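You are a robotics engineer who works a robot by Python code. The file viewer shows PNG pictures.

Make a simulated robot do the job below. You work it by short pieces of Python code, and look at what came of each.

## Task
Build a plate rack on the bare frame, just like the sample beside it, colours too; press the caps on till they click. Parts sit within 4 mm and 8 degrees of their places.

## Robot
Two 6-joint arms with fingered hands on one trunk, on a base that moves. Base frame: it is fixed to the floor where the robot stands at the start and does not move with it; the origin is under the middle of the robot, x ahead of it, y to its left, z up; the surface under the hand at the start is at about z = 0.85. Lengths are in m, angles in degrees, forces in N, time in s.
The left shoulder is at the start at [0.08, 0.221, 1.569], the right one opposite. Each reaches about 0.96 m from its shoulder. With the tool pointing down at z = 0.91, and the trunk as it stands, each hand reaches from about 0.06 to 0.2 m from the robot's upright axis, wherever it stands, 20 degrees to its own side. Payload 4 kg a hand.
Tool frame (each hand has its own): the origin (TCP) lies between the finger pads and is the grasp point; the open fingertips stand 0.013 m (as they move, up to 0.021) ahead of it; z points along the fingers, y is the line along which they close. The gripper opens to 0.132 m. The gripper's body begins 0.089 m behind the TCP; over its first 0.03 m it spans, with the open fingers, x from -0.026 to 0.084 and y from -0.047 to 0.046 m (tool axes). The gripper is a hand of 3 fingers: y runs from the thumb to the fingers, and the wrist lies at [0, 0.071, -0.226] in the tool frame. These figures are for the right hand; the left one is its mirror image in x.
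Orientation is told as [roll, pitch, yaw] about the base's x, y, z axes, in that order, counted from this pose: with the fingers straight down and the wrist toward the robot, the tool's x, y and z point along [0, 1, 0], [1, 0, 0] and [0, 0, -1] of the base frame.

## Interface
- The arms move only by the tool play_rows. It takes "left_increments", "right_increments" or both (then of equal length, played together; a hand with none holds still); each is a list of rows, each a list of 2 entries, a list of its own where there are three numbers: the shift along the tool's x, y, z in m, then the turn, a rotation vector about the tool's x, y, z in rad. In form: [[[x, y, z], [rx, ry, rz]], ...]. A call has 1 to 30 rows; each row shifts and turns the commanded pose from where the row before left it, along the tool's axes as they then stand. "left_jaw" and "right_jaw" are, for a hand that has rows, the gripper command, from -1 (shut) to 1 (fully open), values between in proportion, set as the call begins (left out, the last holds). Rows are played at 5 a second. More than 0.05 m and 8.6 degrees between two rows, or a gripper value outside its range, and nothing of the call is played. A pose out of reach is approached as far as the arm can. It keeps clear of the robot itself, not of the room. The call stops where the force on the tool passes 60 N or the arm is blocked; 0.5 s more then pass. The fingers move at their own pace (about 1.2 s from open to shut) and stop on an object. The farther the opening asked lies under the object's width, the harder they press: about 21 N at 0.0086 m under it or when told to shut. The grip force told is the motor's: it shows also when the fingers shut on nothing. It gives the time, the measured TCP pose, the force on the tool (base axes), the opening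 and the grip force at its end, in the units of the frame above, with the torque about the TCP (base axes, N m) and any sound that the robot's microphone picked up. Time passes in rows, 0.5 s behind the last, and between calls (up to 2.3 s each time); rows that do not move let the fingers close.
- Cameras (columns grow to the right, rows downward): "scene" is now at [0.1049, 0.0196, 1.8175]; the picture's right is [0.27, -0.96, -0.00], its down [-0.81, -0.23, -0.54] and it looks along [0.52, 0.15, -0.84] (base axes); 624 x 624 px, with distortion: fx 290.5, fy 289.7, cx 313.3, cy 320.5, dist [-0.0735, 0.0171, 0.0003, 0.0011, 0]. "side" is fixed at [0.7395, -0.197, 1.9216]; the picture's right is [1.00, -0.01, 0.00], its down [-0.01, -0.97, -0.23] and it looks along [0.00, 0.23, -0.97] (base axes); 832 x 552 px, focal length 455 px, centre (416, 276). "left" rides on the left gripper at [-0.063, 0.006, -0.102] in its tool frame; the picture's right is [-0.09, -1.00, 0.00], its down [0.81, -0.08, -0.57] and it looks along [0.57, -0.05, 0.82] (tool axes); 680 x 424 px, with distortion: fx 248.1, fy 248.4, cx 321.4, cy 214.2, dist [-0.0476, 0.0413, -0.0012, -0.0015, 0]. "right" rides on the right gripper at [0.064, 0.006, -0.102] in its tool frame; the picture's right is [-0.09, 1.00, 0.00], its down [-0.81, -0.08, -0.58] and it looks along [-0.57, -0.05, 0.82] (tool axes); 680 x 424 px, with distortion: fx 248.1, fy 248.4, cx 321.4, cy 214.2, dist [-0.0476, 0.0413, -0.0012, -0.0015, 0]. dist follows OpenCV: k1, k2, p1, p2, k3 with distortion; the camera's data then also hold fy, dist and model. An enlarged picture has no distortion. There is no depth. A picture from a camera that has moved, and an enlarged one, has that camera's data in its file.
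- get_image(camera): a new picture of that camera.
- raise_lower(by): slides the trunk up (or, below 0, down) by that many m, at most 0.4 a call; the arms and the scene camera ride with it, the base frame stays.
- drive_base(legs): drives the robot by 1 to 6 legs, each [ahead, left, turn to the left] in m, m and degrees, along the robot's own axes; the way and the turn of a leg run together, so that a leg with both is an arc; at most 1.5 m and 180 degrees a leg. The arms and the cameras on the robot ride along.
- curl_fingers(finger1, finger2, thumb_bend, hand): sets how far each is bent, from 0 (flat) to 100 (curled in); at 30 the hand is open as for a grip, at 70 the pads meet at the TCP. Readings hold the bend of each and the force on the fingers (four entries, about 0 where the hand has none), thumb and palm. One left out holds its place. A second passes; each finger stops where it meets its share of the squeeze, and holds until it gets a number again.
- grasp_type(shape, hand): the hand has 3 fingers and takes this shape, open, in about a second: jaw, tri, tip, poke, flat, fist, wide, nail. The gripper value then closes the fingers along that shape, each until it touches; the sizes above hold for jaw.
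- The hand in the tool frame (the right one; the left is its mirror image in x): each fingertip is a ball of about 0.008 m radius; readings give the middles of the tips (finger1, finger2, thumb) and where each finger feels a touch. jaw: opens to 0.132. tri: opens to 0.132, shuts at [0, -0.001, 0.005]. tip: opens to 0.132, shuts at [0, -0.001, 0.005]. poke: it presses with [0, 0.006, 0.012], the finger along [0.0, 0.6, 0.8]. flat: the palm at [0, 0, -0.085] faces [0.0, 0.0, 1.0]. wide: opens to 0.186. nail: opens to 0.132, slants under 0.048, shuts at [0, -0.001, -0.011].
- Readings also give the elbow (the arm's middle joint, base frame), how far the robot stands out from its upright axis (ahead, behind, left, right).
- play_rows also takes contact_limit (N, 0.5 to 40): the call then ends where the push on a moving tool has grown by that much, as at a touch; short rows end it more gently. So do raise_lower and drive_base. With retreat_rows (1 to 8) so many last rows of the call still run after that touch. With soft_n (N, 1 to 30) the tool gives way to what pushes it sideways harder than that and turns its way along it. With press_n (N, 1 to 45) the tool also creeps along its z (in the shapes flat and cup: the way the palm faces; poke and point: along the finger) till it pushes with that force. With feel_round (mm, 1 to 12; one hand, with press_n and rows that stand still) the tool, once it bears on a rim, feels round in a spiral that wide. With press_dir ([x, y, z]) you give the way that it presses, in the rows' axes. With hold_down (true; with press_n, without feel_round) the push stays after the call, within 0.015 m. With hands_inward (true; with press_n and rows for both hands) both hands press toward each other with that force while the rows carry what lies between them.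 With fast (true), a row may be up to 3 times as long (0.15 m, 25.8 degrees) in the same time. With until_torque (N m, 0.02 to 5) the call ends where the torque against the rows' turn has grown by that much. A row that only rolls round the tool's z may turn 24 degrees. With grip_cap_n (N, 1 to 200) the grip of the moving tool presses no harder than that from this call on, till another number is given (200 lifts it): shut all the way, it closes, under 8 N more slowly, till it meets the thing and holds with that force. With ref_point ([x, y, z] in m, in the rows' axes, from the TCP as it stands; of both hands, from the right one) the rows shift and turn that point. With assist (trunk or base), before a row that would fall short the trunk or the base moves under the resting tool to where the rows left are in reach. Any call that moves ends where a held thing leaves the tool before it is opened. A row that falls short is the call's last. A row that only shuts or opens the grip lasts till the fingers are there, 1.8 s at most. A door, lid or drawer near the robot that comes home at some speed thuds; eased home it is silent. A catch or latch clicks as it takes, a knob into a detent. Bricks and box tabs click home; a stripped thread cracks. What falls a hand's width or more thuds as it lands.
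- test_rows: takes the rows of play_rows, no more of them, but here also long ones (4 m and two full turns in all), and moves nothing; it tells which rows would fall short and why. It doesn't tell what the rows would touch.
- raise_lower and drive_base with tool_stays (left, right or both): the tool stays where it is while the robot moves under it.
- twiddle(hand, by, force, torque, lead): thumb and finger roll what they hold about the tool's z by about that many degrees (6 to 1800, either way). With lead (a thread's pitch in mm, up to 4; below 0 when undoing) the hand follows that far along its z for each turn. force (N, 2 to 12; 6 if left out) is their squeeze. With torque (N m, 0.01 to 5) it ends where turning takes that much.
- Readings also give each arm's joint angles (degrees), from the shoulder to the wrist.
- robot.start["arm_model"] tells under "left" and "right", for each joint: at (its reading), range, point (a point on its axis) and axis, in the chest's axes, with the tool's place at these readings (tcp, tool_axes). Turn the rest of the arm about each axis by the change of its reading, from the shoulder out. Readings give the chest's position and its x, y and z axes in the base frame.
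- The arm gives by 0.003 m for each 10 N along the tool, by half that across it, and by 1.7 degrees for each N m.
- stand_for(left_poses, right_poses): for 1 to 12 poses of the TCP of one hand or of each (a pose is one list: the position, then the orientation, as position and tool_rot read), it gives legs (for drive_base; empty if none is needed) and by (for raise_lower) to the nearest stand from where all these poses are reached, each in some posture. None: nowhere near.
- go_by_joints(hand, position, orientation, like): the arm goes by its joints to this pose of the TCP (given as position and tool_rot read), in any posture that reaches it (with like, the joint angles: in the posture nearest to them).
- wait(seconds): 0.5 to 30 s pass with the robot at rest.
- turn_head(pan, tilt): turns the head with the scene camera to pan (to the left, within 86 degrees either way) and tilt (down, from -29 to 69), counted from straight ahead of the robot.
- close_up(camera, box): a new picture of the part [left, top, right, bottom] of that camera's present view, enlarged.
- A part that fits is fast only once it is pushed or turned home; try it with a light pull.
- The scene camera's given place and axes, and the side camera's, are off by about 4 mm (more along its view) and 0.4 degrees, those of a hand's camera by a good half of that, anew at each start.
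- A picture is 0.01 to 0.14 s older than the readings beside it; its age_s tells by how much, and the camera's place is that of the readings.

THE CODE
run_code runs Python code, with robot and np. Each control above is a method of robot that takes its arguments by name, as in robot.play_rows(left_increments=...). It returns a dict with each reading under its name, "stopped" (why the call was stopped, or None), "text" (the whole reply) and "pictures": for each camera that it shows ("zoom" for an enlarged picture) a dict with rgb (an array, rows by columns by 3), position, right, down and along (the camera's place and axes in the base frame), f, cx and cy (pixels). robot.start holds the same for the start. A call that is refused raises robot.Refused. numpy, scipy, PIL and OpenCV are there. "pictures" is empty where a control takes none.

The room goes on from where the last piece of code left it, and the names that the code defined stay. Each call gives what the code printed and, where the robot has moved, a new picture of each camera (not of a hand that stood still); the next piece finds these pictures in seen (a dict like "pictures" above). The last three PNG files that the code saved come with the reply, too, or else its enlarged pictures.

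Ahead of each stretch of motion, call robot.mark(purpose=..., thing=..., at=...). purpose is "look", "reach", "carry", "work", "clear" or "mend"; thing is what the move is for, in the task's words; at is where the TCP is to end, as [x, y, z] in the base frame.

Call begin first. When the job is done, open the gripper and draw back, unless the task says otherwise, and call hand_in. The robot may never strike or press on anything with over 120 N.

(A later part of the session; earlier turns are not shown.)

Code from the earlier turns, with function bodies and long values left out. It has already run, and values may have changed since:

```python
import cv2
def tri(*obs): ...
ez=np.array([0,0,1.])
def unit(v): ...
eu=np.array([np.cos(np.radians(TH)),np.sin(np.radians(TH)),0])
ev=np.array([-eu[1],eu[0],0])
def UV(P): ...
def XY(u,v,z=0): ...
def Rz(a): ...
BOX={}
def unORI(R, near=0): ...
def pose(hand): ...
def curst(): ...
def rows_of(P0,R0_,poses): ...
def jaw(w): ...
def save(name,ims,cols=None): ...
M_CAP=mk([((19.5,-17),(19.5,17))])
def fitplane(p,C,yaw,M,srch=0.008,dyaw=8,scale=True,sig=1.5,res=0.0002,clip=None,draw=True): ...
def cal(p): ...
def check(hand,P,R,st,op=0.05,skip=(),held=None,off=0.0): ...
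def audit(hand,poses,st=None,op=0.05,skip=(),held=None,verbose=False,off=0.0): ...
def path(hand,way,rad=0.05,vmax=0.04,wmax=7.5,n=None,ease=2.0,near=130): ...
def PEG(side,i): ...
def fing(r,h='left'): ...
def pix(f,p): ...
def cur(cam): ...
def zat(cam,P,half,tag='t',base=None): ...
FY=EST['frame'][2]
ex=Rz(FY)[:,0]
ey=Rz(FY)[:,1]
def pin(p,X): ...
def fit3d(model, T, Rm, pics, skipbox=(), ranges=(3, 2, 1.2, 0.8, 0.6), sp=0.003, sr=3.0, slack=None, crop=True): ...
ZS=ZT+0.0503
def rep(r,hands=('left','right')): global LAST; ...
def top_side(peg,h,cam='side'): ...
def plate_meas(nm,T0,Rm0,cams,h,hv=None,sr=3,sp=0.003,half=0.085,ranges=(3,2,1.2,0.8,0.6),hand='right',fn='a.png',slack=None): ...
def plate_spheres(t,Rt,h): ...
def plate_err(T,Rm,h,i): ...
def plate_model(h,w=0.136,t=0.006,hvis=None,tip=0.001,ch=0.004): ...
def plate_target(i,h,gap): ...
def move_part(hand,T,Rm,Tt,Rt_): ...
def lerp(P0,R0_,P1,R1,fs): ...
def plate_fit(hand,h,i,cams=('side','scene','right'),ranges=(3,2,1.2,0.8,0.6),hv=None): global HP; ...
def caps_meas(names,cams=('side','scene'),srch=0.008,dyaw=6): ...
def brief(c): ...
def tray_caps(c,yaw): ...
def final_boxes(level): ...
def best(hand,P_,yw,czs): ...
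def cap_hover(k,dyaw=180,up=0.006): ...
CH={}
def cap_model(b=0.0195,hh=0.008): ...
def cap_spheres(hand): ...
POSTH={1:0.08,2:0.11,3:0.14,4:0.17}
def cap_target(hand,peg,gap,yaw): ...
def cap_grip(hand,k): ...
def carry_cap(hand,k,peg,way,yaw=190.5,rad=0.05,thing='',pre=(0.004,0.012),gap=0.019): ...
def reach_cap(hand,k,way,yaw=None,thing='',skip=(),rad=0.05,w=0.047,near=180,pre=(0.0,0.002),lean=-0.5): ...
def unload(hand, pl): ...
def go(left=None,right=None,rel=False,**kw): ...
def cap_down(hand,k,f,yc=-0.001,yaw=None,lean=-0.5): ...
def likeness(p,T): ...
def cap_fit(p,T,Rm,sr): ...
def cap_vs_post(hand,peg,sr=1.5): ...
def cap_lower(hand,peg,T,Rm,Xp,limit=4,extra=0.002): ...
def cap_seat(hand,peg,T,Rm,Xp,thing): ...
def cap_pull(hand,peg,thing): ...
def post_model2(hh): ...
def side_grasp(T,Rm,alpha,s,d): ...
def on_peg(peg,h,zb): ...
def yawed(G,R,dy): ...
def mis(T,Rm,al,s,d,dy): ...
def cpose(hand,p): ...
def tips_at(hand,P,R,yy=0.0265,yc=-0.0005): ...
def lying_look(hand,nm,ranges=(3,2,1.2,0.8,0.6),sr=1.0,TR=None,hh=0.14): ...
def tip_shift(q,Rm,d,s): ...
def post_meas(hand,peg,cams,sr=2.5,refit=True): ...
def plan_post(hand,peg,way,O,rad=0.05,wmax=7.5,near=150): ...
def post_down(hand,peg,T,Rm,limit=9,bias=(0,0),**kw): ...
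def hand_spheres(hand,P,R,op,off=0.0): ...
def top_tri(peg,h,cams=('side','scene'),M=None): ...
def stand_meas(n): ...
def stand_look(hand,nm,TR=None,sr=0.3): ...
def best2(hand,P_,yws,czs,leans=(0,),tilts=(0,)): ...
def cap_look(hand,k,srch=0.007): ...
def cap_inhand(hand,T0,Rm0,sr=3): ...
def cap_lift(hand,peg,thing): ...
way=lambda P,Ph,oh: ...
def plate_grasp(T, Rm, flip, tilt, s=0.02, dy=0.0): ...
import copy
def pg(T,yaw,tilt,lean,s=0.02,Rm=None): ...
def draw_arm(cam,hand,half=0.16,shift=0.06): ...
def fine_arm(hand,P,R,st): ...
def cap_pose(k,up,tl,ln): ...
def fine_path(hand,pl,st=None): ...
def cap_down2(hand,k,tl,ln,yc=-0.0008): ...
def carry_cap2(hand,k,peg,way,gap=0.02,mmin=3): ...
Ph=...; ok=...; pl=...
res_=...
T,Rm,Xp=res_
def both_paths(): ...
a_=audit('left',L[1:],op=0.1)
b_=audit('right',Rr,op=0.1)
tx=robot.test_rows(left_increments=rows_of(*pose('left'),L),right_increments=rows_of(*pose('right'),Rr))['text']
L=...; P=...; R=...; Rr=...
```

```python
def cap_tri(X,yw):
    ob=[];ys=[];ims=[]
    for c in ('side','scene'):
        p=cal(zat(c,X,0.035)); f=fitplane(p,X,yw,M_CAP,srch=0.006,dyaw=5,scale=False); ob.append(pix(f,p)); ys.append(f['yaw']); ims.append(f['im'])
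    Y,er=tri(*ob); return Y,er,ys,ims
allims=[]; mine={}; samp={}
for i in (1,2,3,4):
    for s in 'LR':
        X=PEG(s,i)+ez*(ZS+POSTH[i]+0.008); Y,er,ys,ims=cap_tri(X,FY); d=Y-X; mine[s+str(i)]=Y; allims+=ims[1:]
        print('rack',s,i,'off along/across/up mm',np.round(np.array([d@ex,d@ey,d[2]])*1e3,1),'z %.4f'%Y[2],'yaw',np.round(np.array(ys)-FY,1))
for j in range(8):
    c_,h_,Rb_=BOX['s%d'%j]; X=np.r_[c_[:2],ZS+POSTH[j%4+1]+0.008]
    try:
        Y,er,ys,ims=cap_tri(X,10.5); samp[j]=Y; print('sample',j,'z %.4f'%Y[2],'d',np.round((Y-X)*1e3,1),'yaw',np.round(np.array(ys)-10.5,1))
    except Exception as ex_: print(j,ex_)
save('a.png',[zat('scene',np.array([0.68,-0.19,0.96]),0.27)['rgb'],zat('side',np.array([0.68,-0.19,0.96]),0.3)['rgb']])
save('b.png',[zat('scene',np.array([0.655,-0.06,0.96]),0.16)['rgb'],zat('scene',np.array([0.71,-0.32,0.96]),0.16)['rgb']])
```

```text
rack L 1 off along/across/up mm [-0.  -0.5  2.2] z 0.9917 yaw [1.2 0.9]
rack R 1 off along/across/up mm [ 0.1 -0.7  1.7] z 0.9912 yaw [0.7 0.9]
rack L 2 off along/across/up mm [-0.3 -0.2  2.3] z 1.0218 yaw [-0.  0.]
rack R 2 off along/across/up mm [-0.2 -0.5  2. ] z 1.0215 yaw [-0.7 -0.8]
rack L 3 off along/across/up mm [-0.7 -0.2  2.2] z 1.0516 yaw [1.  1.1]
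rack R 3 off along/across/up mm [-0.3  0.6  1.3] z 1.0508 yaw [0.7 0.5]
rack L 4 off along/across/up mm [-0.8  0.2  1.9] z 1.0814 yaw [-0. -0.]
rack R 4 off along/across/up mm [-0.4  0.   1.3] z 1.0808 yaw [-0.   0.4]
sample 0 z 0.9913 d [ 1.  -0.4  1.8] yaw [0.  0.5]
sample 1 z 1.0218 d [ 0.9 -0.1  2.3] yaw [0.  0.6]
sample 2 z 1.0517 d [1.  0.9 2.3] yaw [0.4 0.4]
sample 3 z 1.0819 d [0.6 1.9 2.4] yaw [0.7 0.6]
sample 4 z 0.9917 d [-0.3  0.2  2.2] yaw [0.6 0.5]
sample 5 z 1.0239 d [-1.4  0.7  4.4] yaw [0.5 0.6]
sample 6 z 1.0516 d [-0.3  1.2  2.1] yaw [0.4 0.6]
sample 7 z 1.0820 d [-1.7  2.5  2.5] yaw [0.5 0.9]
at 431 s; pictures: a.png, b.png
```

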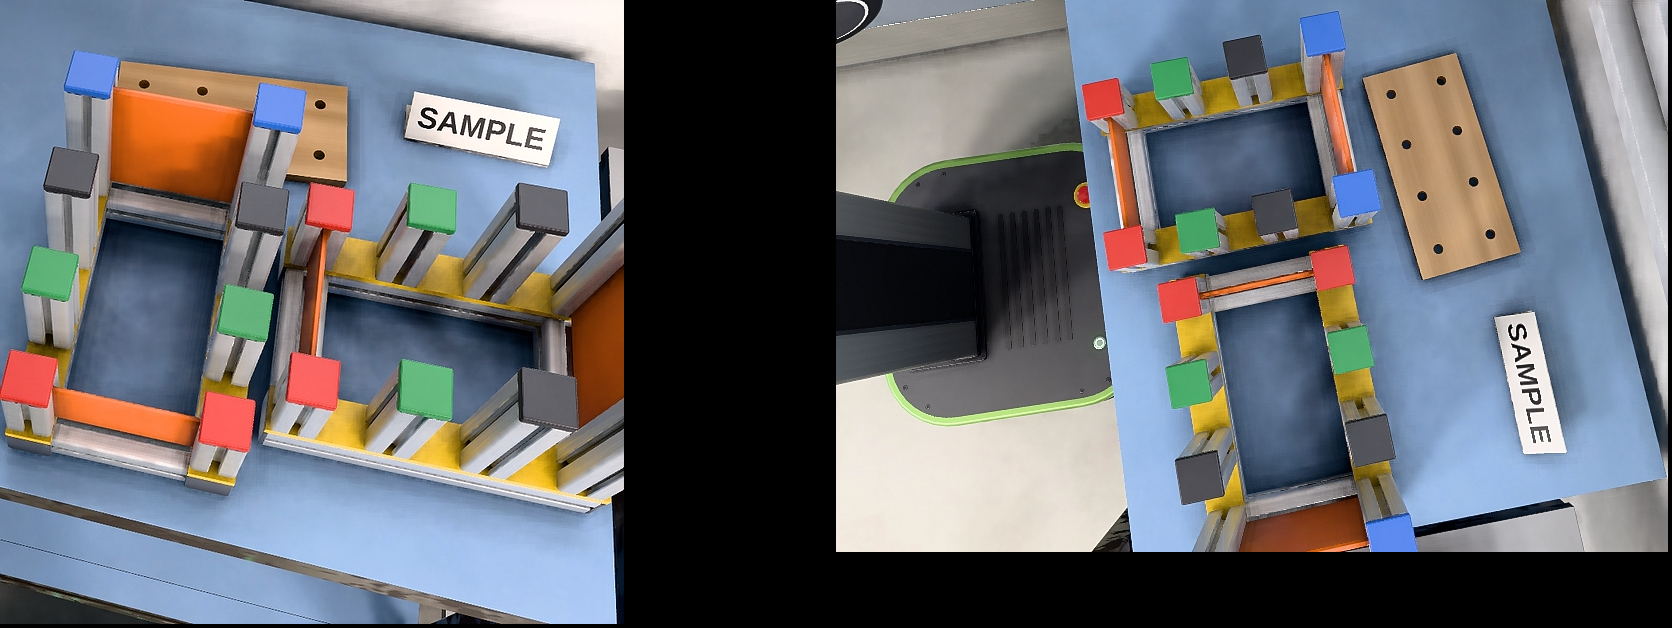

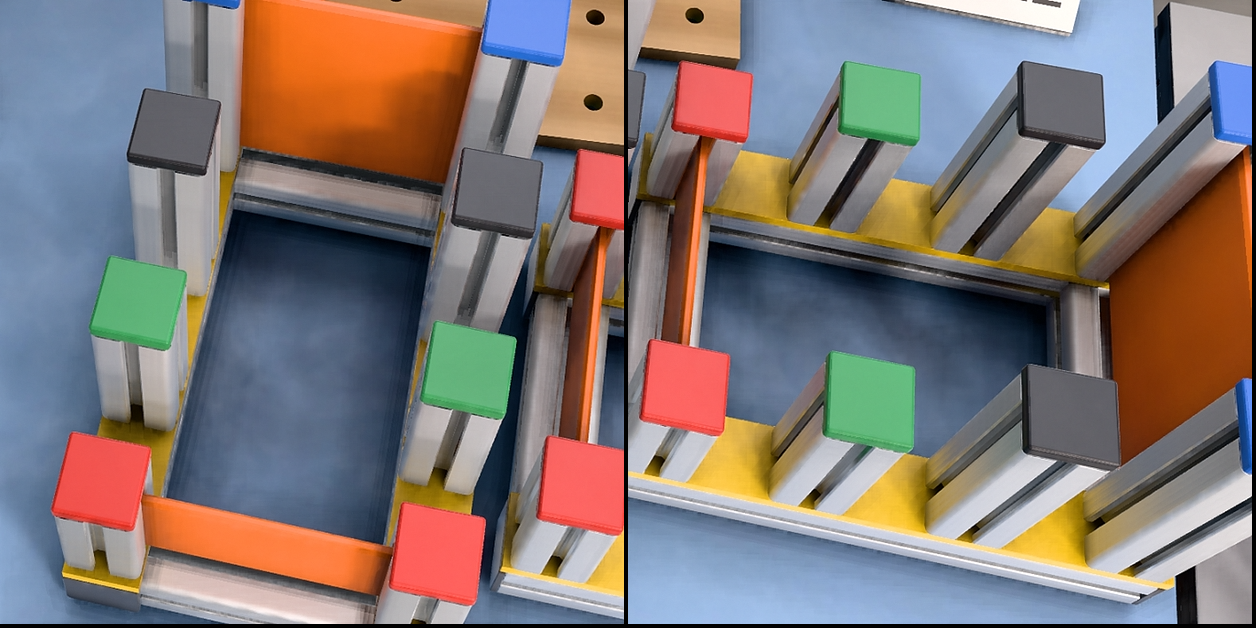

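```python
for i,h_ in ((1,0.07),(4,0.16)):
    Tt=(PEG('L',i)+PEG('R',i))/2+ez*(ZS+h_)
    pics=[cal(zat(c,Tt-ez*h_*0.4,0.1)) for c in ('side','scene')]
    T,Rm,ims=fit3d(plate_model(h_,w=0.116,hvis=0.006),Tt,Rz(FY),pics,('PPbig','PPsmall'),sr=0.3,sp=0.003,ranges=(2.5,1.5,1.0,0.6),slack=[0.0002,0.0004]); d=T-Tt
    print('rack plate',i,'top off along/up mm',np.round([d@ex*1e3,d[2]*1e3],1),'z %.4f'%T[2])
for a,b,h_ in ((0,4,0.07),(3,7,0.16)):
    Tt=np.r_[((samp[a]+samp[b])/2)[:2],ZS+h_]
    pics=[cal(zat(c,Tt-ez*h_*0.4,0.1)) for c in ('side','scene')]
    T,Rm,ims=fit3d(plate_model(h_,w=0.116,hvis=0.006),Tt,Rz(101),pics,('splate1','splate2'),sr=0.3,sp=0.003,ranges=(2.5,1.5,1.0,0.6),slack=[0.0002,0.0004]); print('sample plate z %.4f'%T[2])
s0=robot.start['pictures']['side']['rgb']; s1=cur('side')['rgb']
cr=lambda im:cv2.resize(im[95:552,250:640],None,fx=2,fy=2,interpolation=cv2.INTER_CUBIC)
save('a.png',[cr(s0),cr(s1)])
```

```text
fit n [76, 76] median mm 0.03 shifts [[-0.0, -0.0, 0.0], [0.1, 0.0, 0.0]]
rack plate 1 top off along/up mm [1.  1.6] z 0.9730
  fit n [76, 78] median mm 0.03 shifts [[-0.0, -0.0, -0.0], [0.0, -0.0, 0.0]]
rack plate 4 top off along/up mm [0.6 1.4] z 1.0628
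  fit n [78, 74] median mm 0.06 shifts [[-0.0, 0.1, 0.0], [0.0, -0.2, 0.0]]
sample plate z 0.9734
  fit n [78, 71] median mm 0.06 shifts [[0.0, -0.1, 0.0], [-0.1, 0.5, -0.3]]
sample plate z 1.0550
at 431 s; pictures: a.png
```

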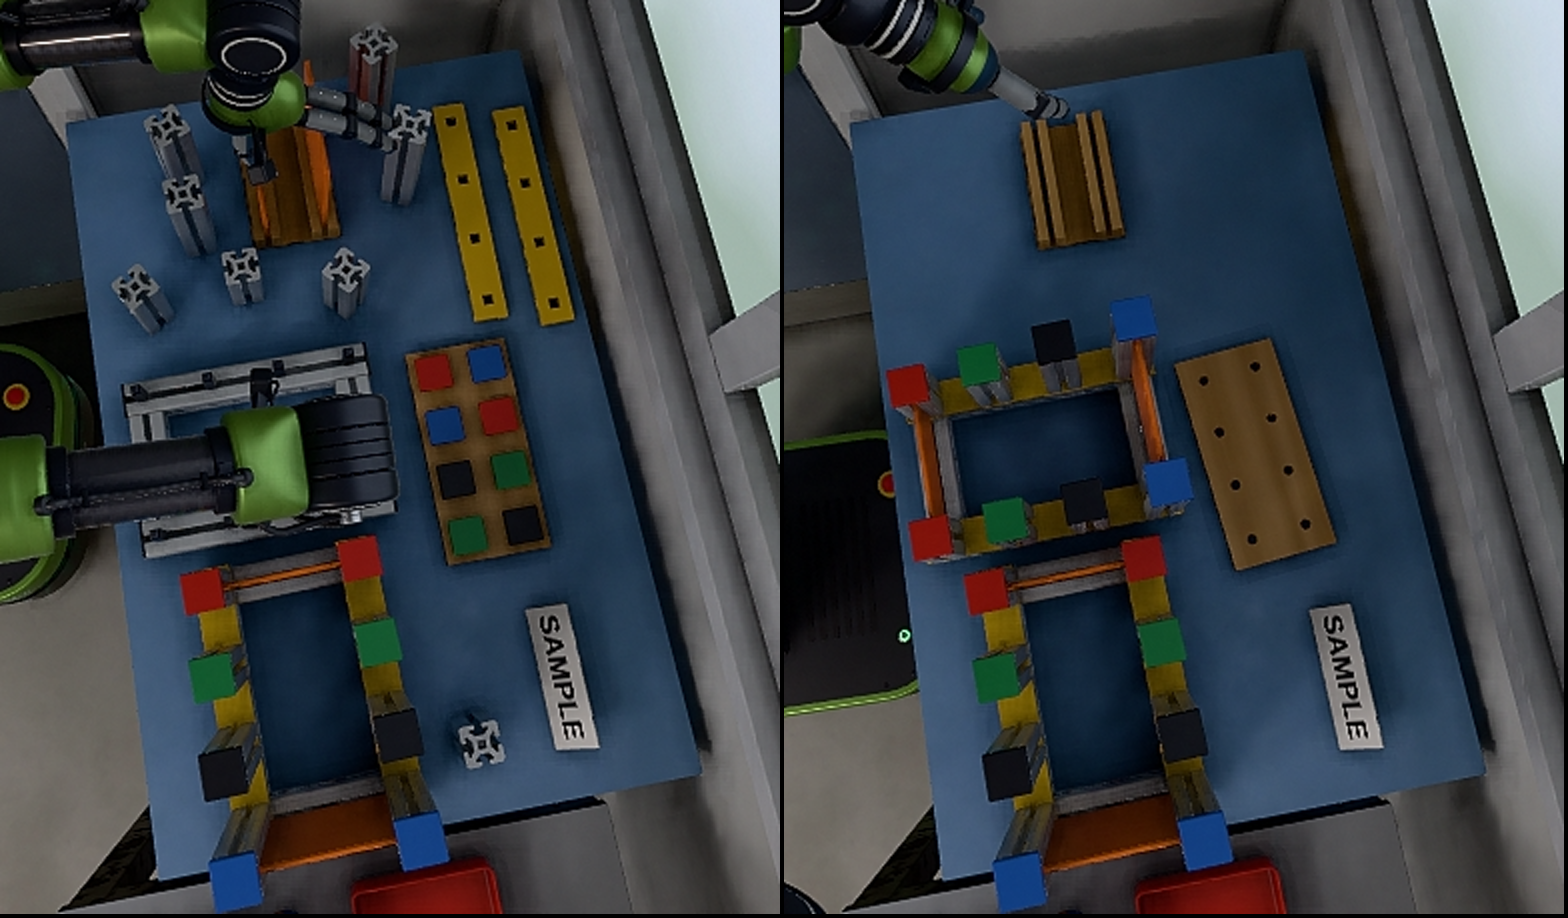

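```python
a_,b_=samp[3],samp[7]; mid=(a_+b_)/2; dv=unit(np.r_[(b_-a_)[:2],0]); ysm=np.degrees(np.arctan2(dv[1],dv[0]))+90
Tt=np.r_[mid[:2],1.0628]
def overlay(cam,T0,yaw,zs,half=0.1):
    p=cal(zat(cam,T0-ez*0.06,half)); im=p['rgb'].copy(); Rm=Rz(yaw)
    for z_,col in zs:
        for s in np.linspace(-0.058,0.058,15):
            uv,_=pin(p,(np.r_[T0[:2],z_]+Rm[:,1]*s)[None]); cv2.circle(im,tuple(np.round(uv[0]).astype(int).tolist()),2,col,-1)
    return im
zs=[(1.0628,(255,0,255)),(1.0548,(0,255,255)),(0.9028,(255,0,255))]
save('a.png',[overlay('right',Tt,ysm,zs),overlay('scene',Tt,ysm,zs)])
save('b.png',[overlay('side',Tt,ysm,zs),overlay('scene',(mine['L4']+mine['R4'])/2,FY,zs)])
pics=[cal(zat(c,Tt-ez*0.05,0.1)) for c in ('side','scene','right')]
T,Rm,ims=fit3d(plate_model(0.16,w=0.116,hvis=0.006),Tt,Rz(ysm),pics,('splate1','splate2'),sr=0.3,sp=0.003,ranges=(2.5,1.5,1.0,0.6),slack=[0.0002,0.0004,0.001]); print('sample big plate top z %.4f'%T[2], T-Tt)
```

```text
fit n [78, 75, 78] median mm 0.04 shifts [[0.0, -0.0, 0.0], [-0.0, 0.1, -0.0], [0.1, 0.4, 0.2]]
sample big plate top z 1.0647 [0.0006 0.0003 0.0019]
at 431 s; pictures: a.png, b.png
```

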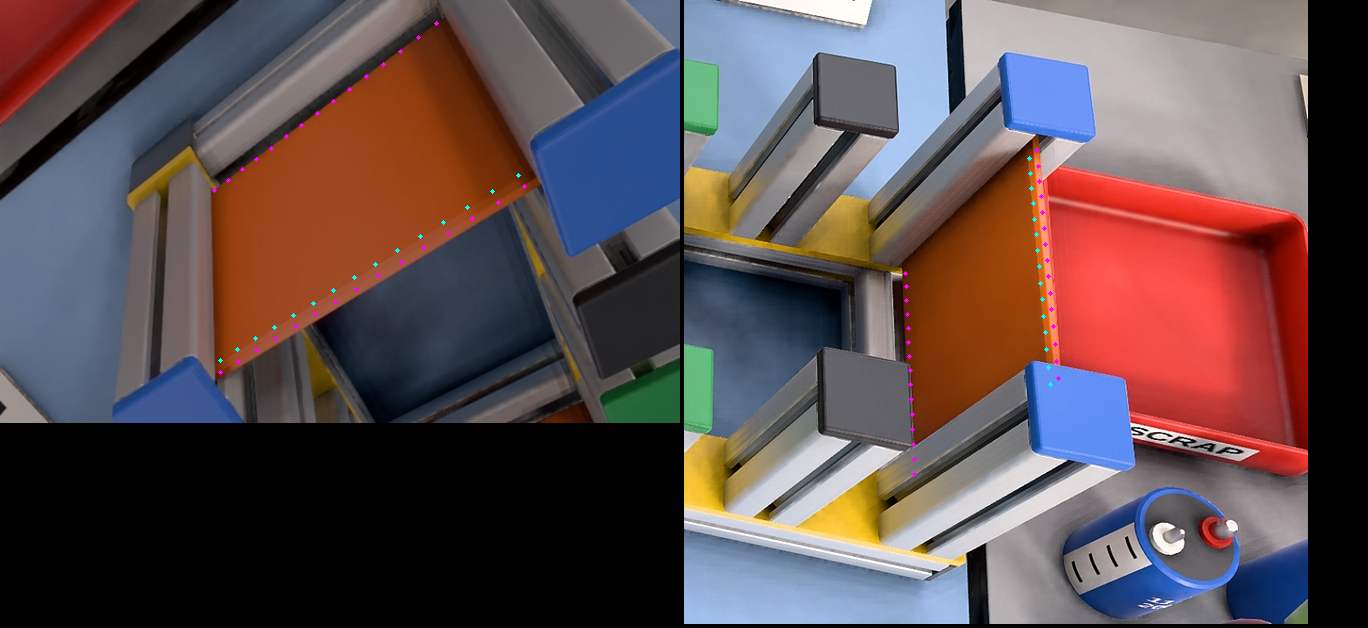

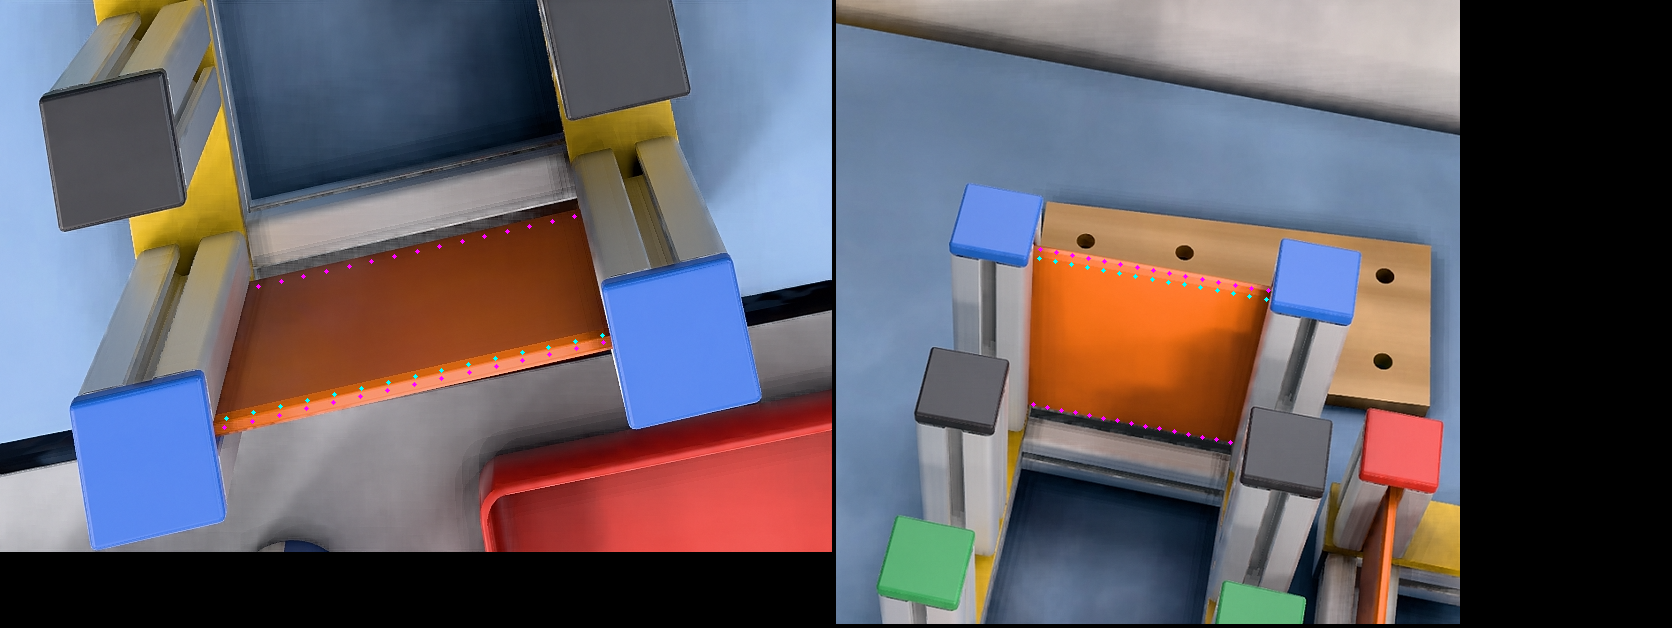

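Request:
hand_in()

```text
Handed in.
```

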